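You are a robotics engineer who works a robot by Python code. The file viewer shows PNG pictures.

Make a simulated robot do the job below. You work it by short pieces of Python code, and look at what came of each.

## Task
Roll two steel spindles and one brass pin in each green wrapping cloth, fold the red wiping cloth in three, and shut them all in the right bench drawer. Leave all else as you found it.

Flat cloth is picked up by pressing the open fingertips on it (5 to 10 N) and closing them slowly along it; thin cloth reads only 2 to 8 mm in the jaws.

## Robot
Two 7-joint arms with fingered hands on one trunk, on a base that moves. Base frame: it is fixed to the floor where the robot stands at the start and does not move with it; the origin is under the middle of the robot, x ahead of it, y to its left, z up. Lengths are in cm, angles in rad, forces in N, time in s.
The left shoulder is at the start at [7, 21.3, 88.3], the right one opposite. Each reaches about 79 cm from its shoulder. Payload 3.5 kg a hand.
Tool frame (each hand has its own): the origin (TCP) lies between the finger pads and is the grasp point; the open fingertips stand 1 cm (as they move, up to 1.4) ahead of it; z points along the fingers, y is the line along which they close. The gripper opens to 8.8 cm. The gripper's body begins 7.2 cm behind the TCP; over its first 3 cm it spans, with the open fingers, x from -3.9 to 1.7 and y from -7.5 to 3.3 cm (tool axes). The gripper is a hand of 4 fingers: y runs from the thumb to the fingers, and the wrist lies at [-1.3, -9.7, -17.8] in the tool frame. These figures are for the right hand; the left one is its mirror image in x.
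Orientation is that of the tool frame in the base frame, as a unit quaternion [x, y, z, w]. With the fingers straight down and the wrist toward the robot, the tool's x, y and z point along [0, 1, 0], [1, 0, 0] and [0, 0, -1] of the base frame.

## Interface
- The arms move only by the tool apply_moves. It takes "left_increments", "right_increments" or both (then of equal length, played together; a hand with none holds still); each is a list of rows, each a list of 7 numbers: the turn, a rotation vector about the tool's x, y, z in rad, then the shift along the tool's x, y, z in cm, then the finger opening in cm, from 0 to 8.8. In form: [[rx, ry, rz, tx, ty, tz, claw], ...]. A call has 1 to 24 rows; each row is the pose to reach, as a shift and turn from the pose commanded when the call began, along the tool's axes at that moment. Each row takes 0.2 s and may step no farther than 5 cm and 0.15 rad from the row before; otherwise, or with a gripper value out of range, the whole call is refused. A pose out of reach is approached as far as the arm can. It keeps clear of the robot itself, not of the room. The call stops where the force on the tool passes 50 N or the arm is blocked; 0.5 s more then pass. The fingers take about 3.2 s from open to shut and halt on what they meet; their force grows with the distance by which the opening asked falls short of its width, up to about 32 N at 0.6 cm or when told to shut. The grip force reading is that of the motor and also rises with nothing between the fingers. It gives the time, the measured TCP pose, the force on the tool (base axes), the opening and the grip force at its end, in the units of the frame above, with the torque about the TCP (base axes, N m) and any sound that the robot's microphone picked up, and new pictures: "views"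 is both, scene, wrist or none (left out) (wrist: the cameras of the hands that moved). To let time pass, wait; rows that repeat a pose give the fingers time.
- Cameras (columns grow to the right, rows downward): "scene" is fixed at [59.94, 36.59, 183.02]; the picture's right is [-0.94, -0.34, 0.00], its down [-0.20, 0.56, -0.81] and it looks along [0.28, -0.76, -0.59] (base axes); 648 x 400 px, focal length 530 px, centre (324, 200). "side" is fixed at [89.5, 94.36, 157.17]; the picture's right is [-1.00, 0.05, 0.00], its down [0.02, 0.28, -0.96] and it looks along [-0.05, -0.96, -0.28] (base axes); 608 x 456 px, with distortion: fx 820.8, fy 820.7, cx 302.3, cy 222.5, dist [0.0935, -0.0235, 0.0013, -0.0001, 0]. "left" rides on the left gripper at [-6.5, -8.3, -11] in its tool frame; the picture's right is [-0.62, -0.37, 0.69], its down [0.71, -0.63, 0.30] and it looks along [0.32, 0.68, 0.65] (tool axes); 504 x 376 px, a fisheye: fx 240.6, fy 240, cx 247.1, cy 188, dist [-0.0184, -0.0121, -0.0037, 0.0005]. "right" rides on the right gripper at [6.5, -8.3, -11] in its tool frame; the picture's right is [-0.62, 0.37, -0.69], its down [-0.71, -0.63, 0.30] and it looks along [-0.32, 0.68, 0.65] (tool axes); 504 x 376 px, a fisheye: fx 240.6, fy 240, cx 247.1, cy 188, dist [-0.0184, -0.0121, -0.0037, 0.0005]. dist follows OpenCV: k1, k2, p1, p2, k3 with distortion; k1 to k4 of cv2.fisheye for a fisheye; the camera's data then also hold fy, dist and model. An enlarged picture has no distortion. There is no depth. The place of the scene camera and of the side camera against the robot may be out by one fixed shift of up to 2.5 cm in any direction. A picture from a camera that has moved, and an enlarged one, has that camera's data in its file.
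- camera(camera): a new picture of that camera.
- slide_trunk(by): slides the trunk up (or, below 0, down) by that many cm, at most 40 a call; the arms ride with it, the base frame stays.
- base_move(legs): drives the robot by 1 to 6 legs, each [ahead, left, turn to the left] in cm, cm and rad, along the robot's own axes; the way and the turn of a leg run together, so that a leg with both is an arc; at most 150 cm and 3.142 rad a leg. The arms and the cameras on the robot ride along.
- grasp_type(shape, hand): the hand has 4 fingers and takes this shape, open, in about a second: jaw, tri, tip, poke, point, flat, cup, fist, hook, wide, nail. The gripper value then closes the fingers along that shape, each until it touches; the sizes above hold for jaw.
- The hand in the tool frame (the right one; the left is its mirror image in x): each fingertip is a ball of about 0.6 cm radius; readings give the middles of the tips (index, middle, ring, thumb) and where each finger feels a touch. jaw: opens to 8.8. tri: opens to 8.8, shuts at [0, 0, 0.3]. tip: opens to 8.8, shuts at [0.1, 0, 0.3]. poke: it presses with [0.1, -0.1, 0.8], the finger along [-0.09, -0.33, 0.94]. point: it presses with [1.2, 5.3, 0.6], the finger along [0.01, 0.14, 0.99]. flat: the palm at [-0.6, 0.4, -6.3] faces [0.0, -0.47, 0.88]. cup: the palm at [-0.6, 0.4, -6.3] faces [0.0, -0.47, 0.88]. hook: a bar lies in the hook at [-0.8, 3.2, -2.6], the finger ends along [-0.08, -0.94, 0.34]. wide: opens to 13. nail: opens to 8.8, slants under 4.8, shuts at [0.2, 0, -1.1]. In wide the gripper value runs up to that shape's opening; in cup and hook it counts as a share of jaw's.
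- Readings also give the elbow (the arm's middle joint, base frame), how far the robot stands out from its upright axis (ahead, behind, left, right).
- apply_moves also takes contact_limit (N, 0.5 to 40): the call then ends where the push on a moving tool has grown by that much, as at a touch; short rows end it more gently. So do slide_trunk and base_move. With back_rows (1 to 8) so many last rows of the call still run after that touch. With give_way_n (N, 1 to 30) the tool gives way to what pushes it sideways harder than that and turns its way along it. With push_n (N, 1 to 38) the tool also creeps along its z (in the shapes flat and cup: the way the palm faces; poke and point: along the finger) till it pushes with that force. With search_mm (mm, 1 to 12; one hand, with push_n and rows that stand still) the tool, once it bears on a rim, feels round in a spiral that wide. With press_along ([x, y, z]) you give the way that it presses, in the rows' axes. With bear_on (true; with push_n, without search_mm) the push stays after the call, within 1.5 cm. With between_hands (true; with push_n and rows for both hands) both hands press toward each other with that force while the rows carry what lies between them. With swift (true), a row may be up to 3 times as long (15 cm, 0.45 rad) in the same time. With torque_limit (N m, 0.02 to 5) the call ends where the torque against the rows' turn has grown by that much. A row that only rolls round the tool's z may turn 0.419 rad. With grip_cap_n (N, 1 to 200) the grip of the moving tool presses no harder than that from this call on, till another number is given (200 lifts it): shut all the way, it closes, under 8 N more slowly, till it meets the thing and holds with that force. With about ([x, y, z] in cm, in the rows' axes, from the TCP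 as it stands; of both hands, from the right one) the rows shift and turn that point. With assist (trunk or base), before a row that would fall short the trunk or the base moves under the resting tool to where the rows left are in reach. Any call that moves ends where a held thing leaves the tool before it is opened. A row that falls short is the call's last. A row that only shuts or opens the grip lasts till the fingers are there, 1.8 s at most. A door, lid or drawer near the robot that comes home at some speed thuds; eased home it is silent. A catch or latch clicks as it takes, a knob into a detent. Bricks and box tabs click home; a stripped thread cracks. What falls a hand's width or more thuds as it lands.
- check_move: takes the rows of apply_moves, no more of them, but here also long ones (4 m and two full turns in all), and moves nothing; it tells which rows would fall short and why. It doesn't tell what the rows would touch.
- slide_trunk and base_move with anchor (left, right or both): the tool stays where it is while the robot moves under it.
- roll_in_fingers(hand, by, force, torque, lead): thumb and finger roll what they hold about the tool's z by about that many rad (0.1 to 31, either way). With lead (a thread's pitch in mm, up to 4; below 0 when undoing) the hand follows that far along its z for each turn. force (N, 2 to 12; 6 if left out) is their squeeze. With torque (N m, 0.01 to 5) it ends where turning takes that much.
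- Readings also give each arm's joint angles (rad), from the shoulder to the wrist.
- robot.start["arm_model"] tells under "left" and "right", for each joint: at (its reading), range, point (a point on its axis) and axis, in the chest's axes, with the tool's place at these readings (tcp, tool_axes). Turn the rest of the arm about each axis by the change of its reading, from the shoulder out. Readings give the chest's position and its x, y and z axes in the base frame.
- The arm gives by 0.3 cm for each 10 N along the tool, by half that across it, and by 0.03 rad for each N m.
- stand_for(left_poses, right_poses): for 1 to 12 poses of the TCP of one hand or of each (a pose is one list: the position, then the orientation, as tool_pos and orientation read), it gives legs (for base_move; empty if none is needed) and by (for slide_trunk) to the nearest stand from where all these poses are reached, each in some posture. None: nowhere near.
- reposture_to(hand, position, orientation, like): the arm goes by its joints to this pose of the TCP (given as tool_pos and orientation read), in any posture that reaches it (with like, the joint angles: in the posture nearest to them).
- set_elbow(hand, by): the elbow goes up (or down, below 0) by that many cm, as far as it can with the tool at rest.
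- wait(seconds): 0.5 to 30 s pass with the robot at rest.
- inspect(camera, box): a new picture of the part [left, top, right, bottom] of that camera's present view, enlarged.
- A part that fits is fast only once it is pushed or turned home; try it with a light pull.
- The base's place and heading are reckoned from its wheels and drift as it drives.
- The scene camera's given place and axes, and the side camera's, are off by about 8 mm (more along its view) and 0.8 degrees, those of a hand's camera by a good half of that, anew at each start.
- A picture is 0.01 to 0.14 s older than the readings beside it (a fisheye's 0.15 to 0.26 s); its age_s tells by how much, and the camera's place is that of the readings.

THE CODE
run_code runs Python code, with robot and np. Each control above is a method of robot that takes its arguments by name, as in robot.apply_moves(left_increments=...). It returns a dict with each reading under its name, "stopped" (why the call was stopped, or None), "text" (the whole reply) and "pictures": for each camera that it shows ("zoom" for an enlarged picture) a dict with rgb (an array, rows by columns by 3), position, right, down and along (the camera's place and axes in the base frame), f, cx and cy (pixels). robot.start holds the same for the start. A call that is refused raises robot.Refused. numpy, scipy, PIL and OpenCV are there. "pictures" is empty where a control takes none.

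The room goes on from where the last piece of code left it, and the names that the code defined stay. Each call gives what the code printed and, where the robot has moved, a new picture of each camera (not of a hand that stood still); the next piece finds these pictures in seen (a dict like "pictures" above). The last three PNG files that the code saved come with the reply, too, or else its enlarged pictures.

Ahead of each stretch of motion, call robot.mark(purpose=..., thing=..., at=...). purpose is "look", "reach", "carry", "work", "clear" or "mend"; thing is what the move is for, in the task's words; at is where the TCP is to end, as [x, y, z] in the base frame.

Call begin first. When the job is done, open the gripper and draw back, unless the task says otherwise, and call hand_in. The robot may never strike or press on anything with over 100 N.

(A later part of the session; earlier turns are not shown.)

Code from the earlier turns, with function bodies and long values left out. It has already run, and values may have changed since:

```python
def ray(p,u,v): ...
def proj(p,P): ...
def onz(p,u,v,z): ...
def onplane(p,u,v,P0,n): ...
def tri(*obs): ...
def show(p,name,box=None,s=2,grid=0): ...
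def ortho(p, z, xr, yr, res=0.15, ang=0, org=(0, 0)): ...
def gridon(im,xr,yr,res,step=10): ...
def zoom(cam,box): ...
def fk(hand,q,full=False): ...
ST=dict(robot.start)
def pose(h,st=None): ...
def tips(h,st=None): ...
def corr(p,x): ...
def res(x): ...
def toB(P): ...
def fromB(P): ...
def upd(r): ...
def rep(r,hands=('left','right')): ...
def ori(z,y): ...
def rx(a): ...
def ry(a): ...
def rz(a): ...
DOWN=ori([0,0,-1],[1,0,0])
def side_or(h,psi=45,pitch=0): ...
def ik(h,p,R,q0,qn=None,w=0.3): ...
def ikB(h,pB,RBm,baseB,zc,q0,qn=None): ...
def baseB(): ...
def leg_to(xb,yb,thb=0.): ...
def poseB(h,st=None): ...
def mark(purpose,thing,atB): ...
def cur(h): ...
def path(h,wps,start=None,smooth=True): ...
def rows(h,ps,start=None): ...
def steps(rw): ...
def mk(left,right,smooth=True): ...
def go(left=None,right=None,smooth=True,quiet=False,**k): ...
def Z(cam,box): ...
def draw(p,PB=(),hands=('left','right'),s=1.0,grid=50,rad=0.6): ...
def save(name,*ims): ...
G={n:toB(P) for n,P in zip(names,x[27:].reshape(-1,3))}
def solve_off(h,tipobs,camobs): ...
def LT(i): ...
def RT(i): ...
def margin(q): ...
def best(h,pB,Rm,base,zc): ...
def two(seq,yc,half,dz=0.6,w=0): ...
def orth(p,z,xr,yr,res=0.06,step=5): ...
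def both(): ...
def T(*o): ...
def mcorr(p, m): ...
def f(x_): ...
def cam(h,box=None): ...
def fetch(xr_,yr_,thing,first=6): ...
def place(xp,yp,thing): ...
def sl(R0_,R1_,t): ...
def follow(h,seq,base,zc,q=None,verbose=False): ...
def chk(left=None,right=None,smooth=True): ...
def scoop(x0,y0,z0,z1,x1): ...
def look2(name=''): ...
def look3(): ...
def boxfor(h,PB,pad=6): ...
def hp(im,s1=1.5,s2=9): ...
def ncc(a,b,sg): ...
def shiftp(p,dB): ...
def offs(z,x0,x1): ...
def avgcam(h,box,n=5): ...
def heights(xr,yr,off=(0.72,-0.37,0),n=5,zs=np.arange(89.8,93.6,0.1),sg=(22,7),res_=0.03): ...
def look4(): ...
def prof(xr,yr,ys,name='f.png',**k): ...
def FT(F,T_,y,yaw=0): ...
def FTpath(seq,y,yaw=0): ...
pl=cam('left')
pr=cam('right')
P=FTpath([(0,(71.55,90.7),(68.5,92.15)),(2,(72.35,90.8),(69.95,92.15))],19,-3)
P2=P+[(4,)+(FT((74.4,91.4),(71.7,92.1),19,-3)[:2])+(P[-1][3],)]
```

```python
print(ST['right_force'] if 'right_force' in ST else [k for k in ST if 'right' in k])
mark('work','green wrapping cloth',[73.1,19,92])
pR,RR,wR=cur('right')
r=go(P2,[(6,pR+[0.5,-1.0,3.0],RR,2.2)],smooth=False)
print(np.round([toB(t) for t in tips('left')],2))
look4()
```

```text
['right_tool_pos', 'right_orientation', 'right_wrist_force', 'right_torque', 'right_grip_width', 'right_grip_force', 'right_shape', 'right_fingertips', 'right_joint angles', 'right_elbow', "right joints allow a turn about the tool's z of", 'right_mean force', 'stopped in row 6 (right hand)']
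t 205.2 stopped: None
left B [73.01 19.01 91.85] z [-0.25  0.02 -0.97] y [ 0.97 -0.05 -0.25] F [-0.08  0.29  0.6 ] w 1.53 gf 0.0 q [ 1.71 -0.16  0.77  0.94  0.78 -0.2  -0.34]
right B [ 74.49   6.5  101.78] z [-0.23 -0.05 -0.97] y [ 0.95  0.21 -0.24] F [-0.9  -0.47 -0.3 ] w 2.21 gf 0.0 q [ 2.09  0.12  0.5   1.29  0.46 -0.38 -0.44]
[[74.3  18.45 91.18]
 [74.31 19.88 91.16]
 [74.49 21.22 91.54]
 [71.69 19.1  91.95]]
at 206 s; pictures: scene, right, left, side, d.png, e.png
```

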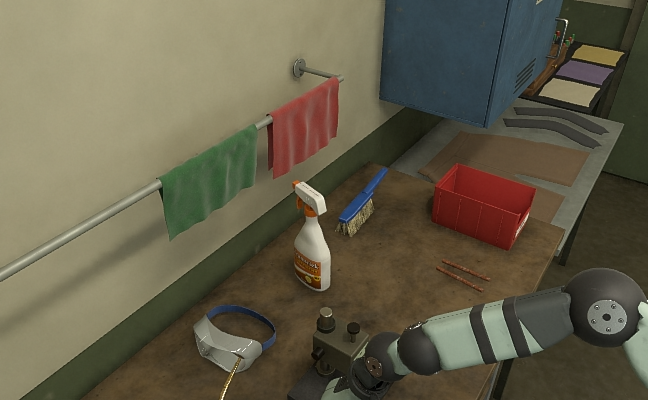

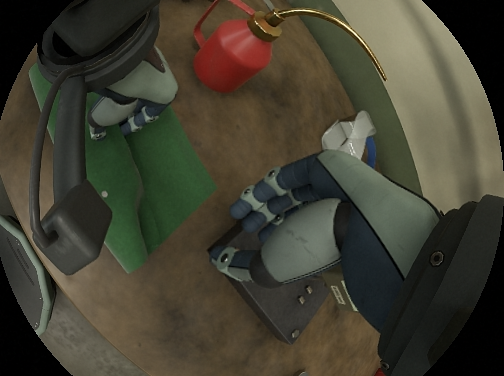

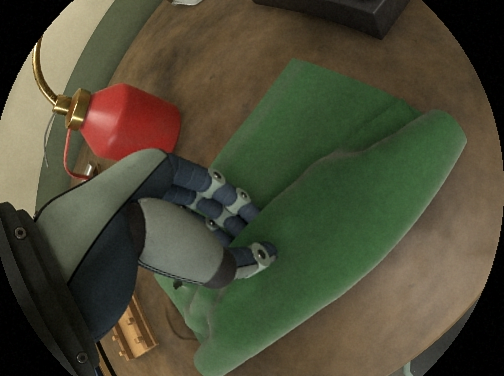

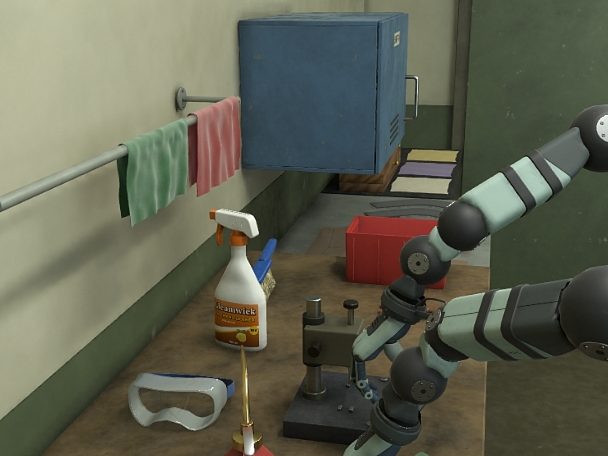

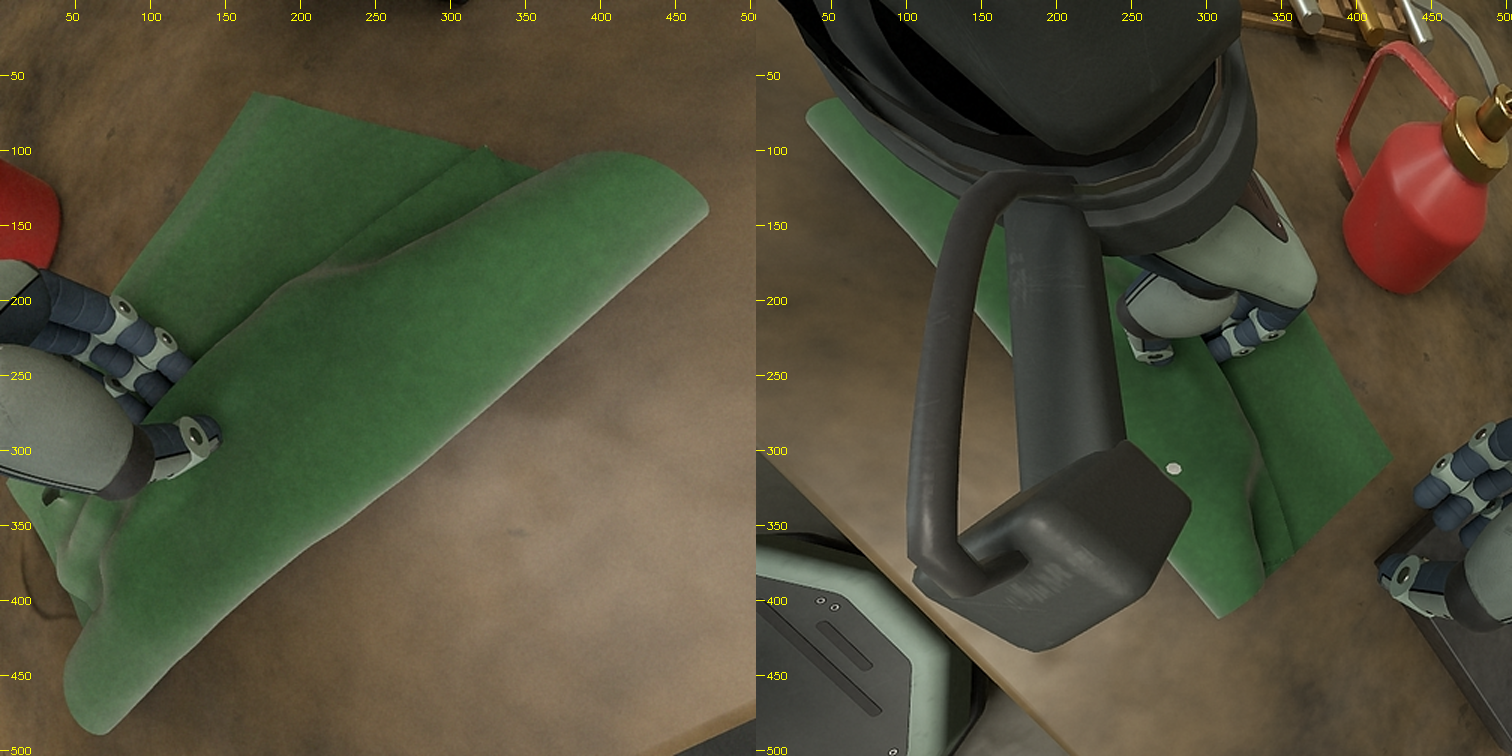

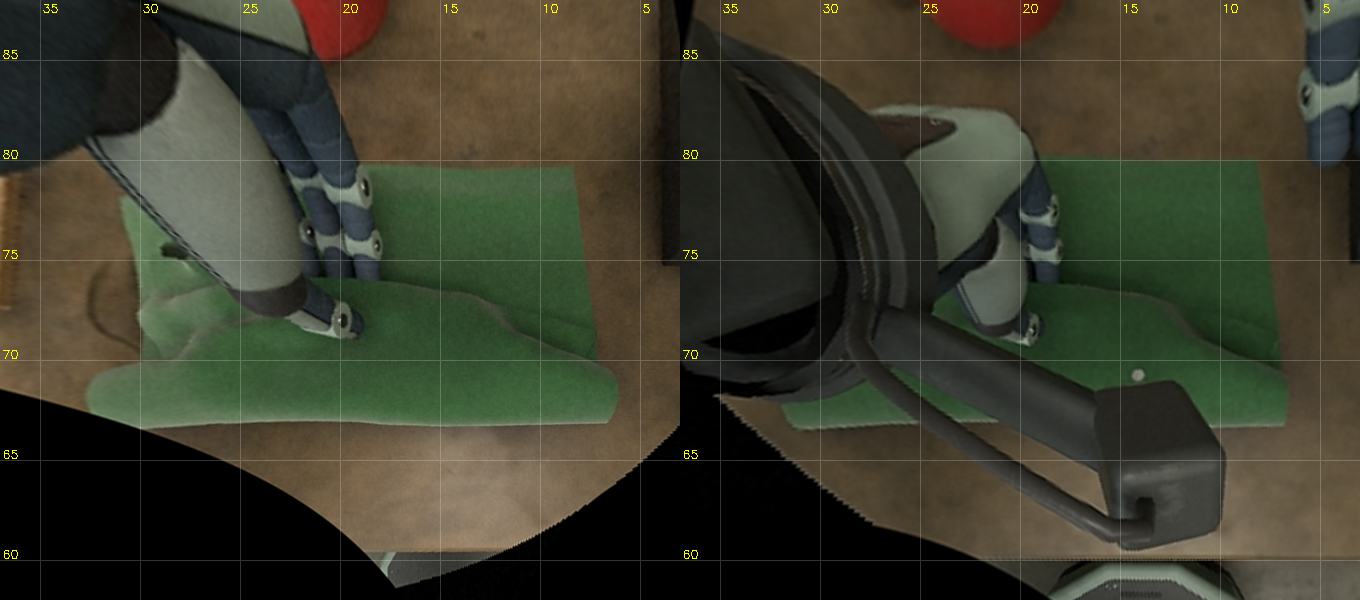

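```python
c=cam('right',[95,110,205,280]); b=cam('left',[230,70,440,250]); 
def enh(im,g=1.0):
    a=im.astype(float); lo,hi=np.percentile(a,1),np.percentile(a,97); return np.clip((a-lo)/(hi-lo),0,1)**g*255
save('d.png',enh(draw(b,s=1.5,hands=())).astype(np.uint8),enh(draw(c,s=1.5,hands=())).astype(np.uint8))
prof((63,78),(7,18),[16,14,12,9])
```

```text
at 206 s; pictures: d.png, f.png
```

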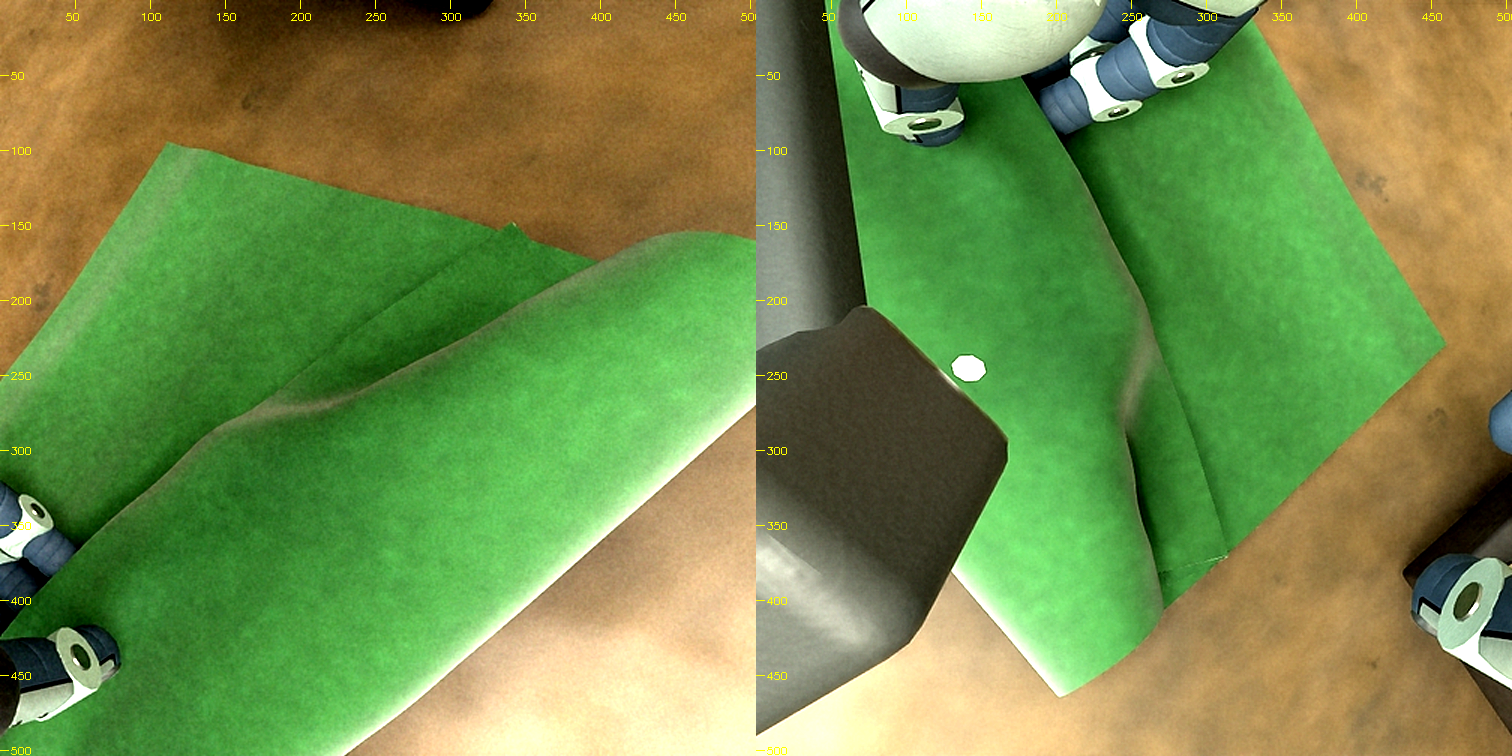

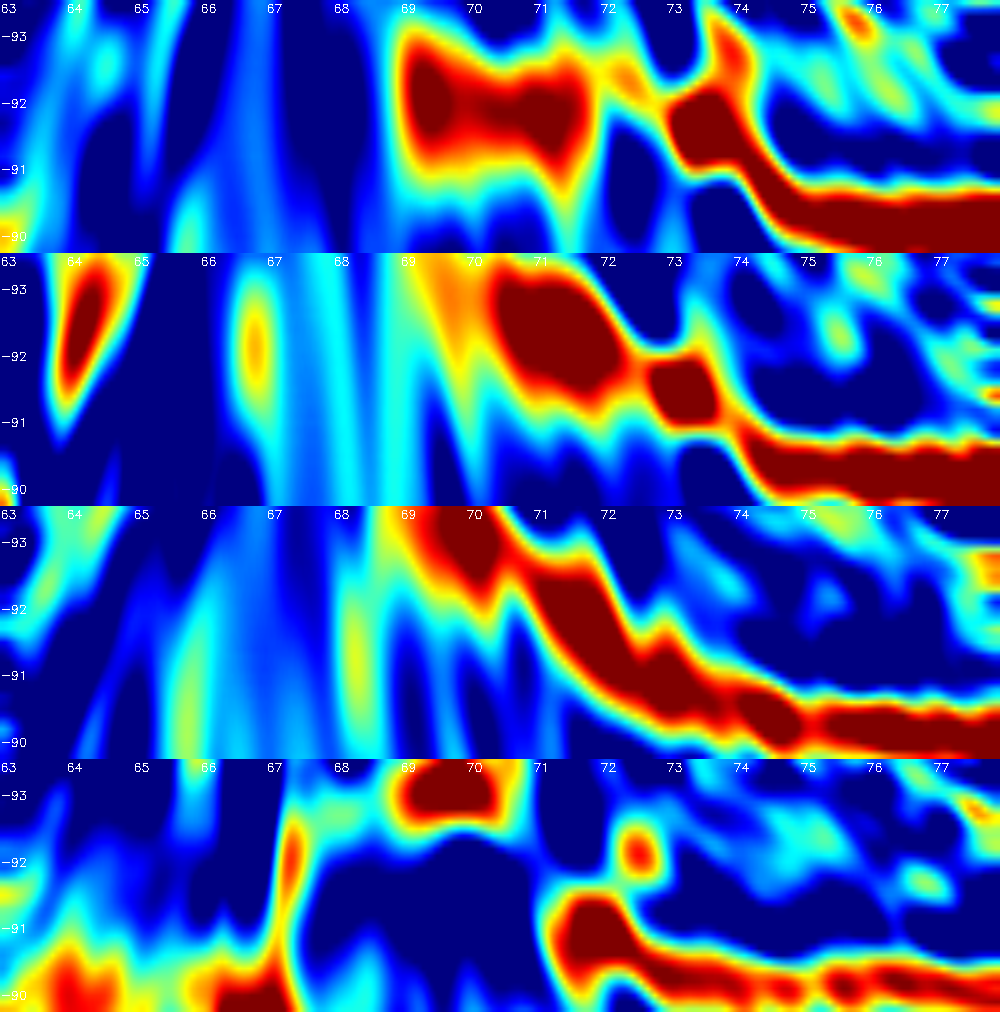

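```python
mark('work','green wrapping cloth',[70.4,19,91.9])
r=go([(3,)+FT((74.45,90.92),(71.05,92.7),19,-3),(5,)+FT((72.0,90.92),(68.6,92.7),19,-3)],smooth=False)
print(np.round([toB(t) for t in tips('left')],2))
look4()
```

```text
t 208.3 stopped: None
left B [70.41 19.06 91.98] z [-0.47  0.02 -0.88] y [ 0.88 -0.05 -0.47] F [0.48 0.14 0.2 ] w 2.65 gf 0.1 q [ 1.68 -0.25  0.65  0.73  0.82 -0.59 -0.36]
[[71.98 18.49 90.82]
 [72.02 19.89 90.81]
 [72.16 21.29 90.96]
 [68.54 19.14 92.73]]
at 208 s; pictures: scene, left, side, d.png, e.png
```

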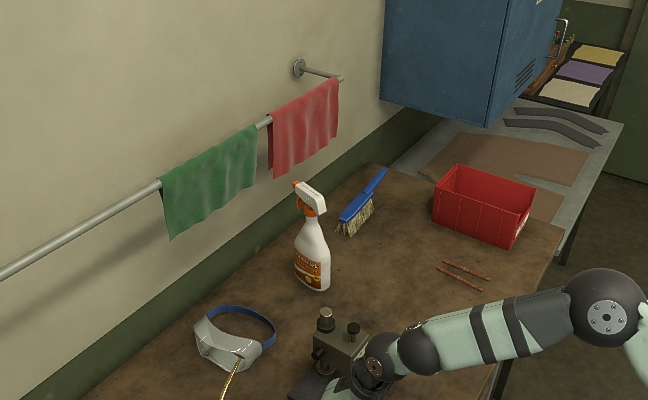

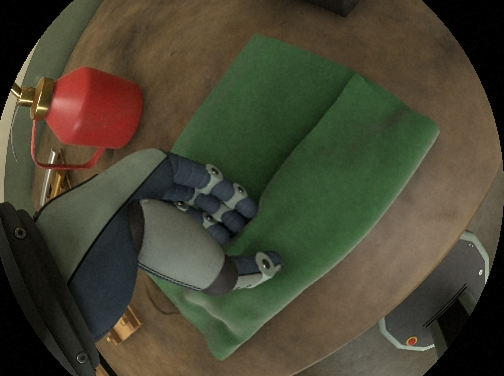

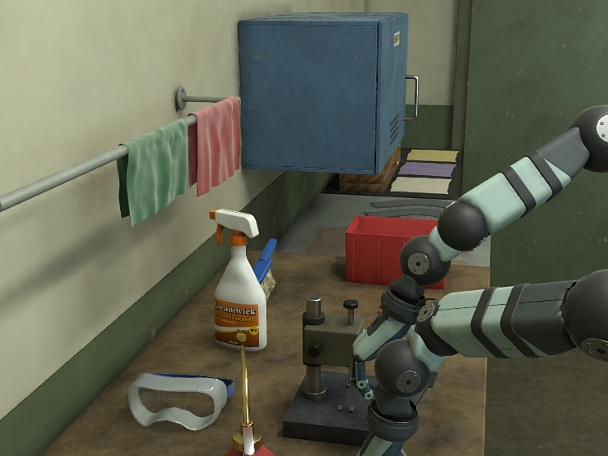

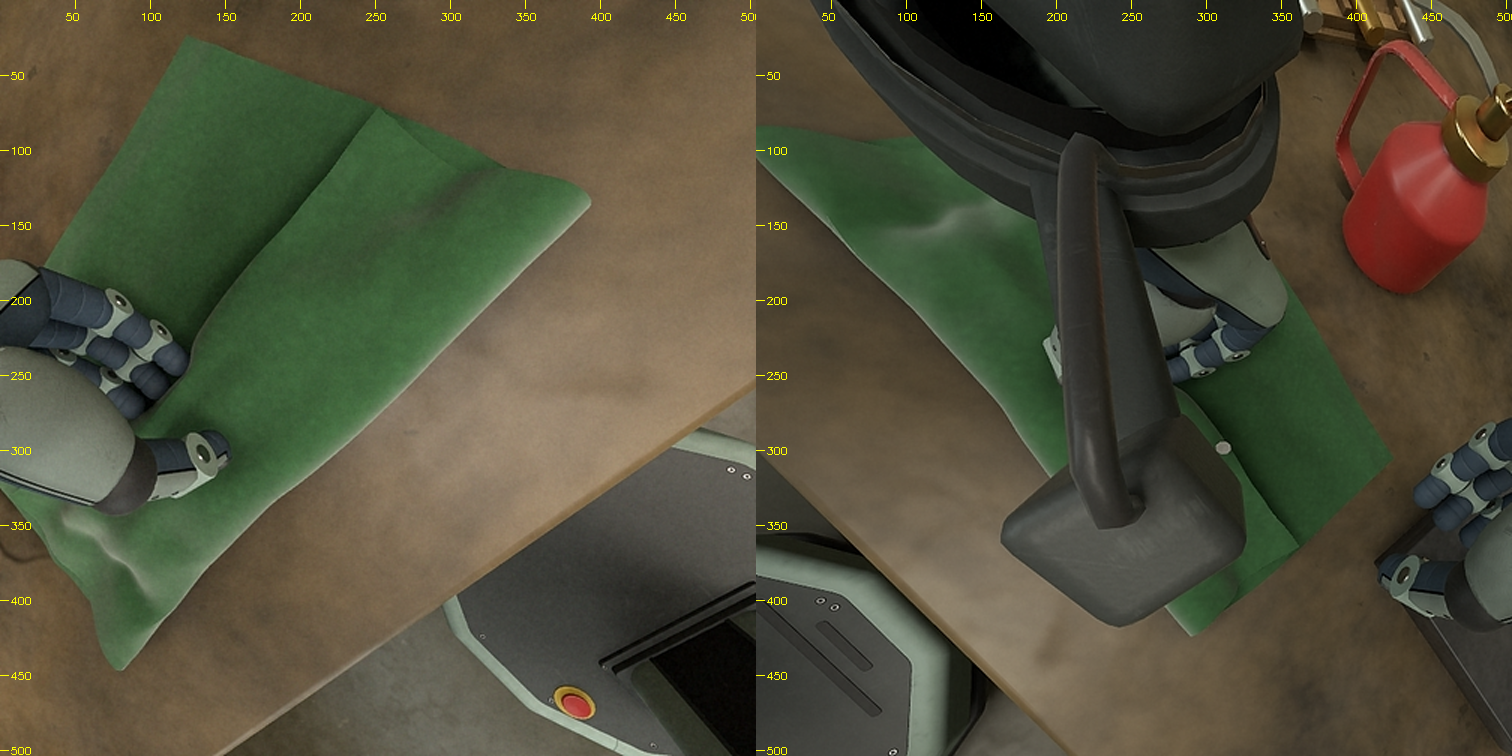

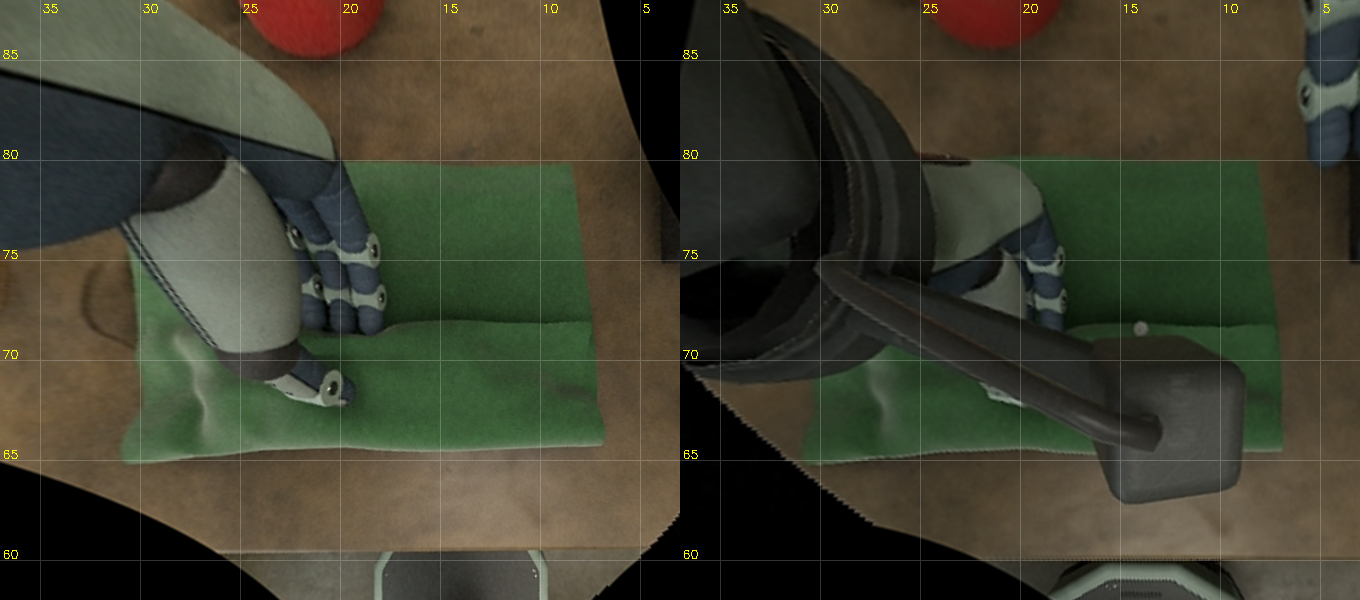

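```python
b=cam('left',[330,60,450,160]); c=cam('right',[110,200,190,275]); b2=cam('left',[240,130,330,240])
save('d.png',enh(draw(b,s=1.5,hands=())).astype(np.uint8),enh(draw(c,s=1.5,hands=())).astype(np.uint8))
save('e.png',enh(draw(b2,s=1.5,hands=())).astype(np.uint8))
print(G)
```

```text
{'g1fL': array([112.36,  35.34, 124.1 ]), 'g1fR': array([112.63,  12.24, 123.13]), 'g1rL': array([114.26,  35.3 , 124.99]), 'g2fL': array([112.53,   7.64, 123.8 ]), 'g2fR': array([113.08, -15.18, 123.5 ]), 'rfL': array([113.34, -21.24, 121.31]), 'rfR': array([113.08, -44.98, 121.48]), 'oil': array([ 94.79,  10.71, 108.15]), 'die': array([ 74.06, -25.92,  91.03]), 'boltL': array([77.29,  1.89, 93.18]), 'pressFL': array([75.74,  3.09, 90.06]), 'pressFR': array([ 75.91, -14.22,  92.8 ]), 'bc': array([ 61.55, -85.64,  90.05]), 'flange': array([125.85, -46.91, 135.38]), 'cab': array([ 91.24, -91.  , 111.27])}
at 208 s; pictures: d.png, e.png
```

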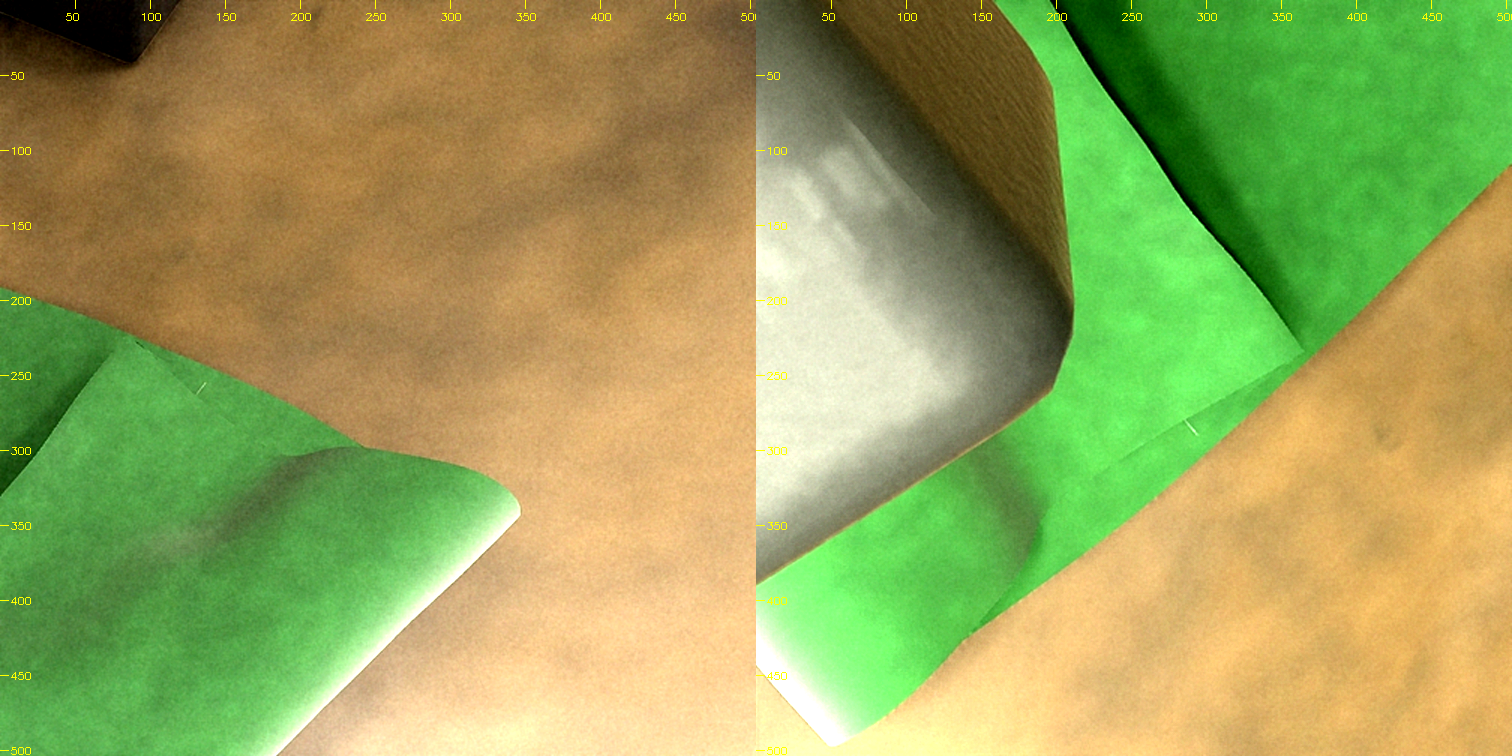

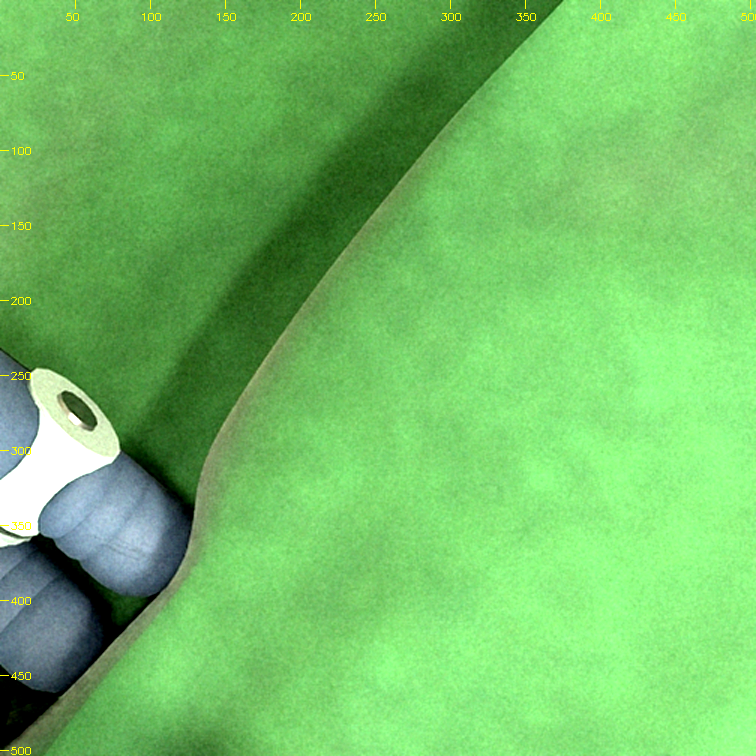

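```python
r=go([(3,)+FT((71.1,90.92),(67.7,92.7),19,-3)],smooth=False,quiet=True)
b=cam('left')
mark('reach','green wrapping cloth',[65,19,94])
r=go([(2,)+FT((71.8,91.1),(68.4,92.9),19,-3),(3,(69.5,19,96),rz(-3)@ry(14)@DOWN,4.0),(6,(64,19,98),rz(-3)@ry(-20)@DOWN,8.8)])
look4()
save('f.png',orth(b,91.2,(58,88),(3,37),0.05))
```

```text
t 212.2 stopped: None
left B [63.97 19.05 97.93] z [ 0.34 -0.02 -0.94] y [ 0.94 -0.04  0.34] F [ 0.64  0.29 -0.1 ] w 8.26 gf 0.1 q [ 1.96 -0.14  0.83  1.91  1.12  0.8   0.5 ]
at 212 s; pictures: scene, left, side, d.png, e.png, f.png
```

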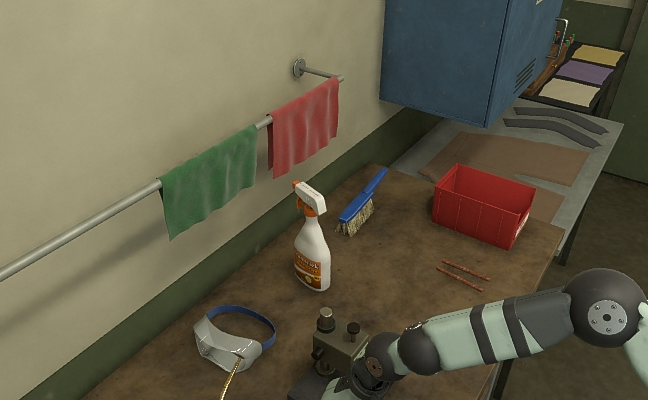

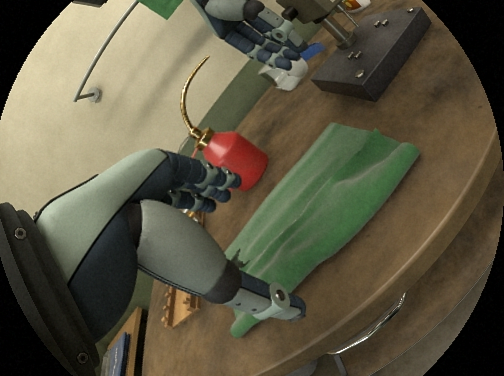

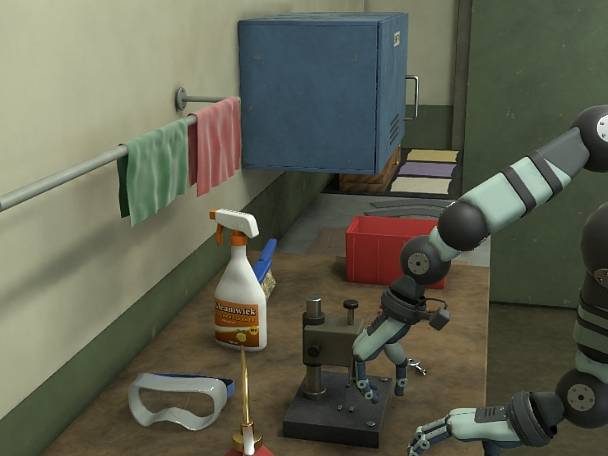

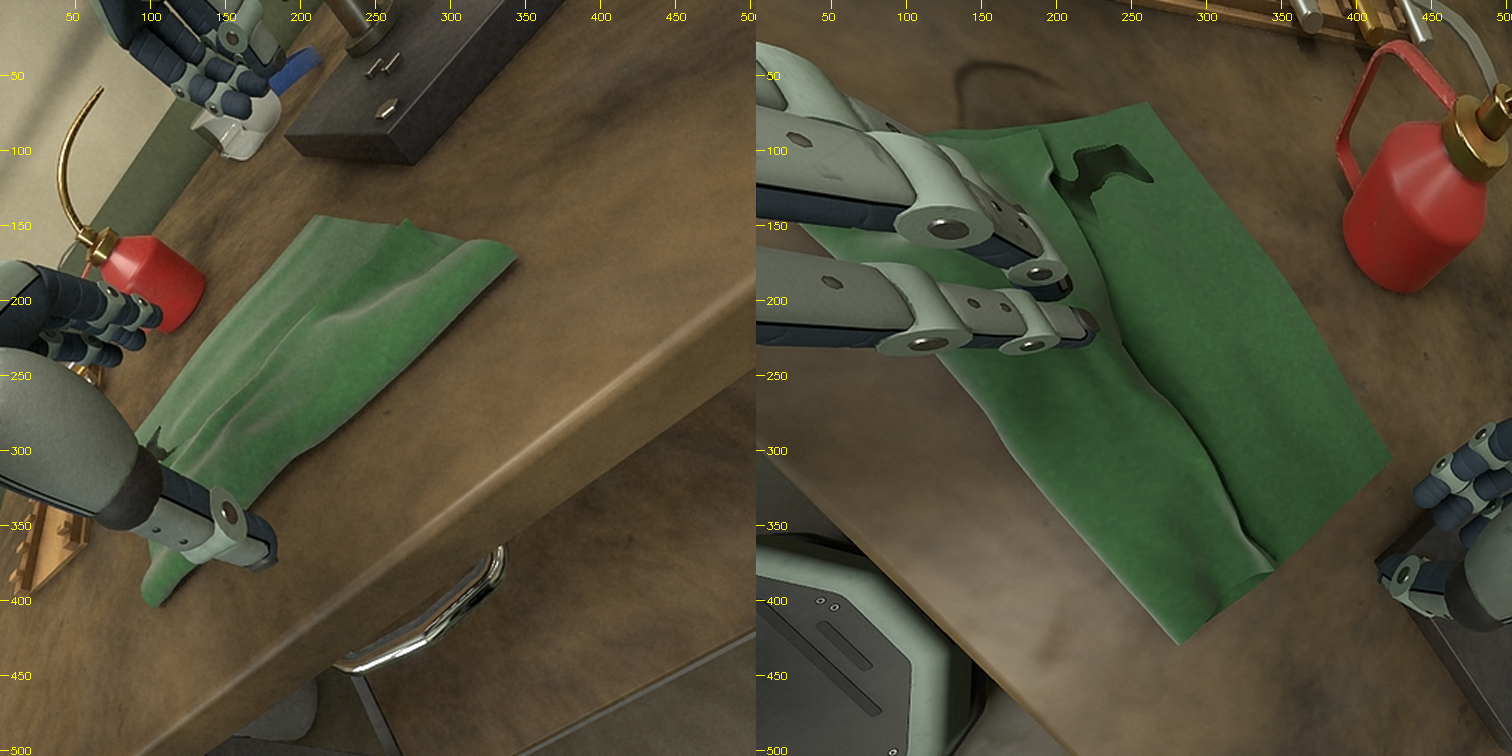

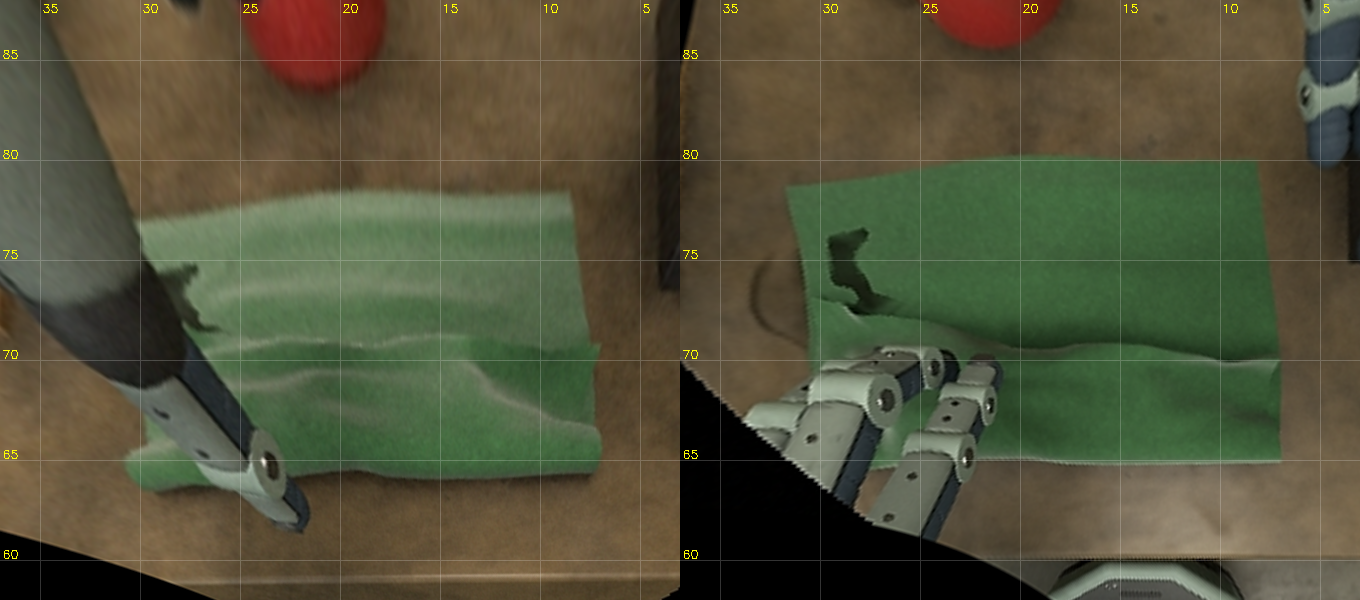

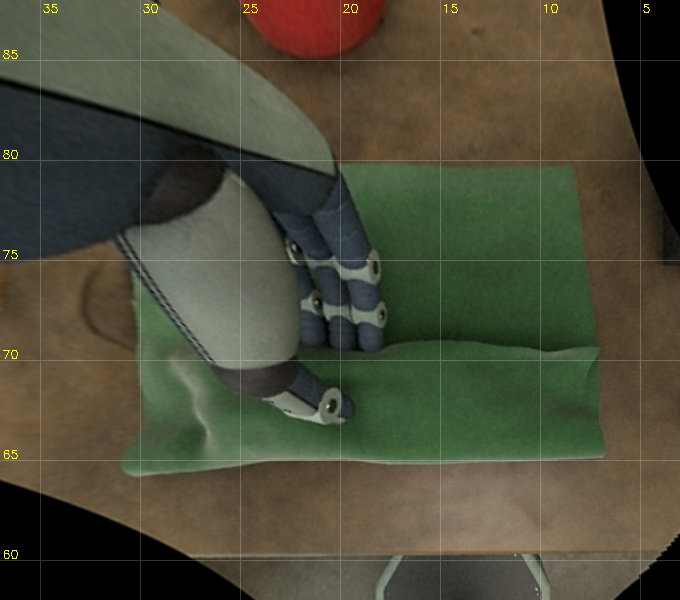

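```python
mark('reach','green wrapping cloth',[64.5,19,86.8])
r=upd(robot.grasp_type(shape='flat',hand='left'))
OF3=rz(-2)@ry(-27)@DOWN
r=go([(5,(64.5,19,88.6),OF3,8.8)],quiet=True)
r=go([(5,(64.5,19,86.3),OF3,8.8)],contact_limit=4)
print(np.round([toB(t) for t in tips('left')],2)); print([l for l in r['text'].split('\n') if 'touch' in l])
c=cam('right',[40,40,260,300]); b=cam('left'); save('d.png',draw(b,s=1.5,hands=()),draw(c,s=1.5,hands=()))
```

```text
t 216.1 stopped: None
left B [64.49 18.97 86.42] z [ 0.45 -0.02 -0.89] y [ 0.89 -0.02  0.45] F [0.46 0.55 3.4 ] w 8.06 gf 0.0 q [ 1.52 -0.19  0.72  1.58  1.09  1.15  0.41]
[[70.75 17.8  91.95]
 [71.57 19.74 91.92]
 [70.95 21.55 91.83]
 [66.88 15.65 92.27]]
[]
at 216 s; pictures: scene, left, side, d.png
```

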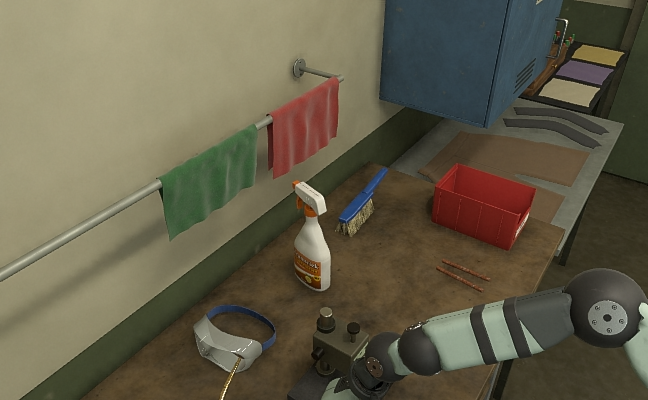

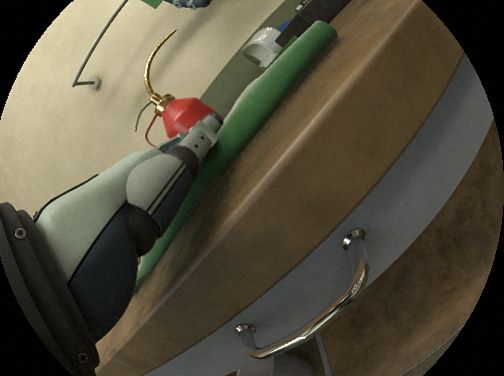

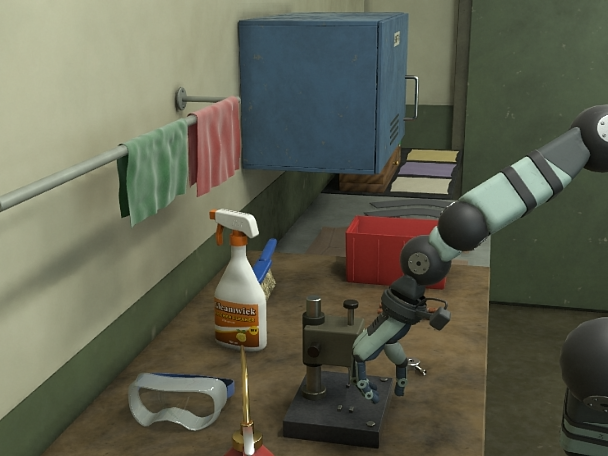

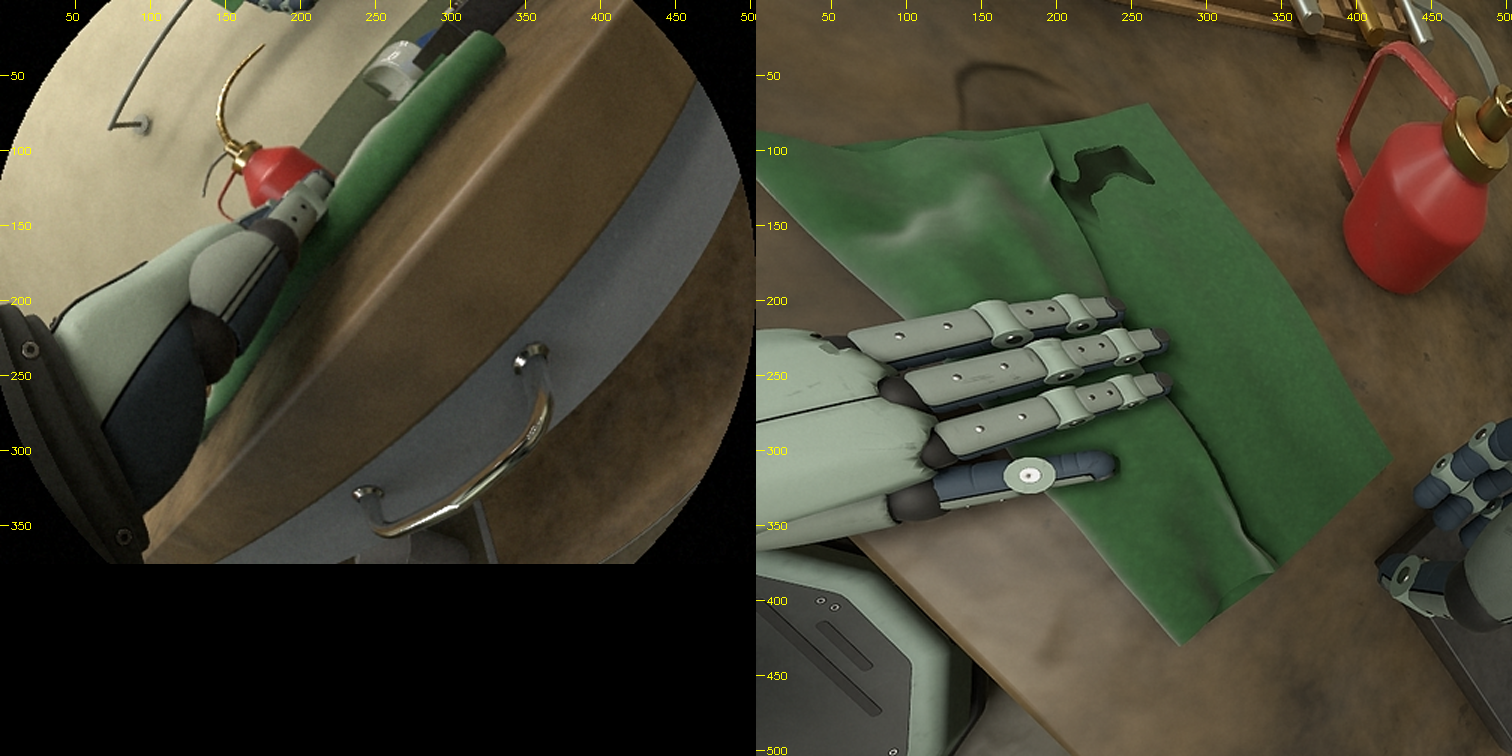

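```python
mark('work','green wrapping cloth',[70.5,19.2,86.4])
r=go([(8,(70.5,19.1,86.35),OF3,8.8)],smooth=False)
def look5():
    c=cam('right',[40,40,260,300]); b=cam('left',[100,0,380,280]); save('d.png',draw(b,s=1.5,hands=()),draw(c,s=1.5,hands=()))
    save('e.png',orth(shiftp(cam('right'),(-0.72,0.37,0)),91.2,(58,88),(3,37),0.05))
look5()
```

```text
t 218.3 stopped: None
left B [70.55 19.07 86.59] z [ 0.45 -0.02 -0.89] y [ 0.89 -0.03  0.45] F [ 0.36 -0.52  9.1 ] w 8.06 gf 0.1 q [ 1.59 -0.2   0.57  1.42  0.71  0.97  0.15]
left_touch [None, None, None, [-2.91, 2.43, -4.43]]
['left_touch: [-, -, -, [-2.91, 2.43, -4.43]]']
at 219 s; pictures: scene, left, side, d.png, e.png
```

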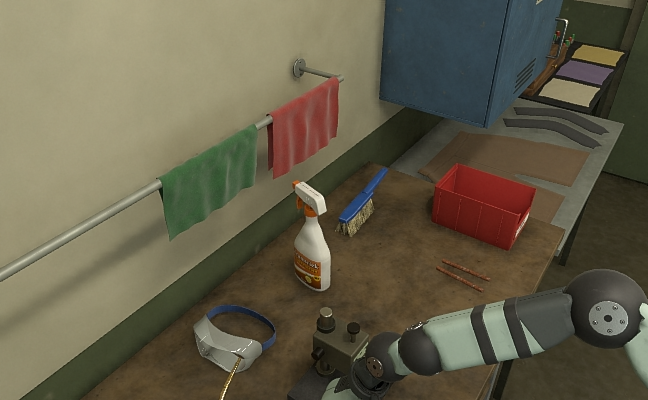

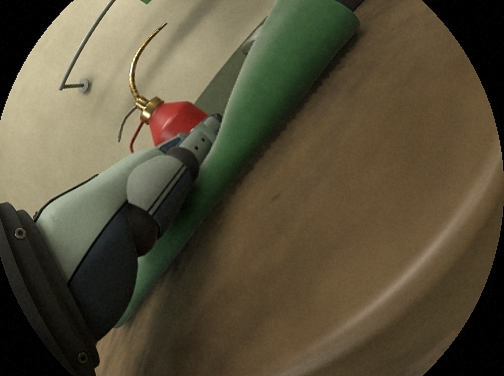

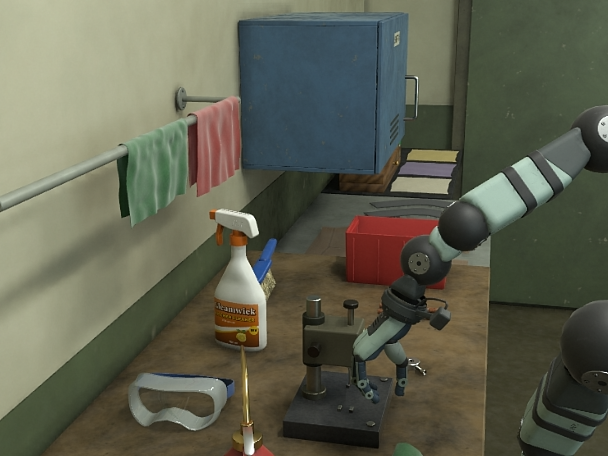

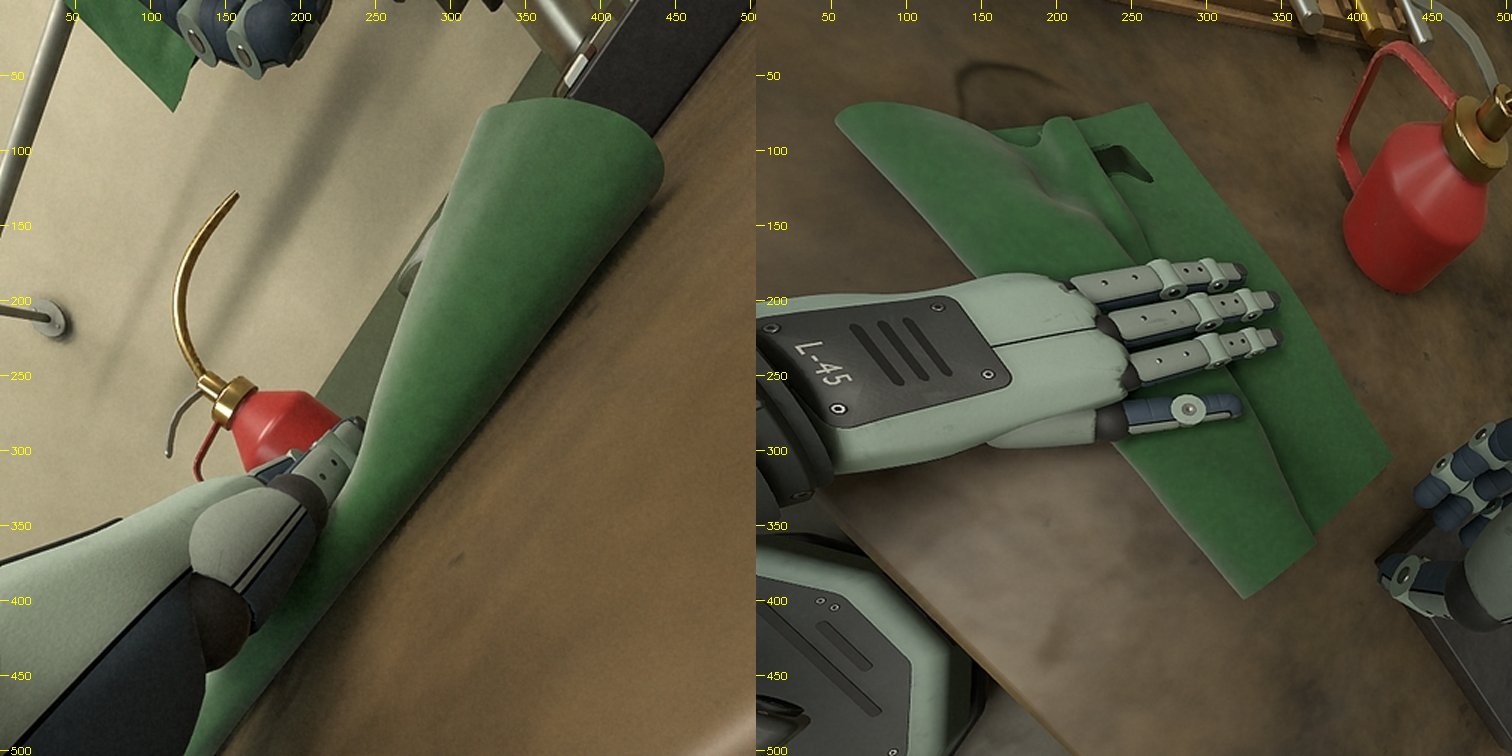

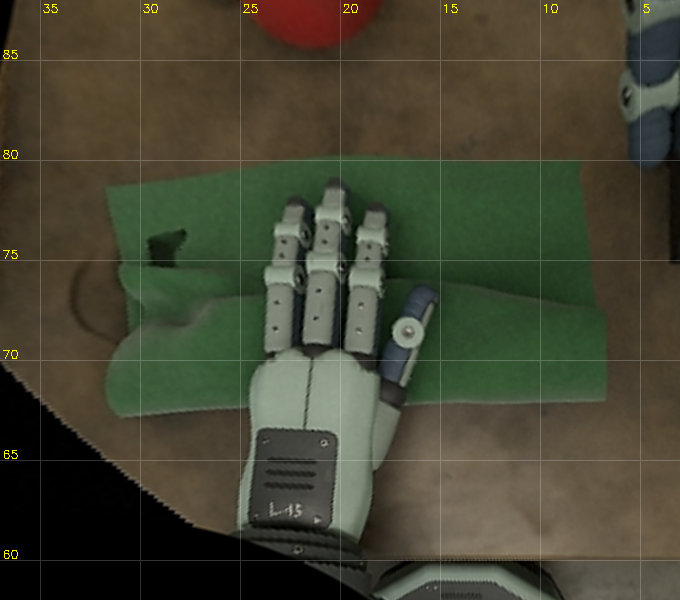

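```python
mark('work','green wrapping cloth',[75.5,19.2,86.6])
r=go([(2,(72,19.1,86.55),OF3,8.8),(5,(75.5,19.1,86.6),OF3,8.8)],smooth=False)
look5()
```

```text
t 220.9 stopped: None
left B [75.45 19.28 86.62] z [ 0.45 -0.02 -0.89] y [ 0.89 -0.02  0.45] F [-0.03  0.82  9.  ] w 8.06 gf 0.0 q [ 1.57 -0.23  0.48  1.22  0.55  0.8   0.05]
left_touch [None, None, None, [-2.1, 0.08, -5.62]]
['left_touch: [-, -, -, [-2.1, 0.08, -5.62]]']
at 222 s; pictures: scene, left, side, d.png, e.png
```

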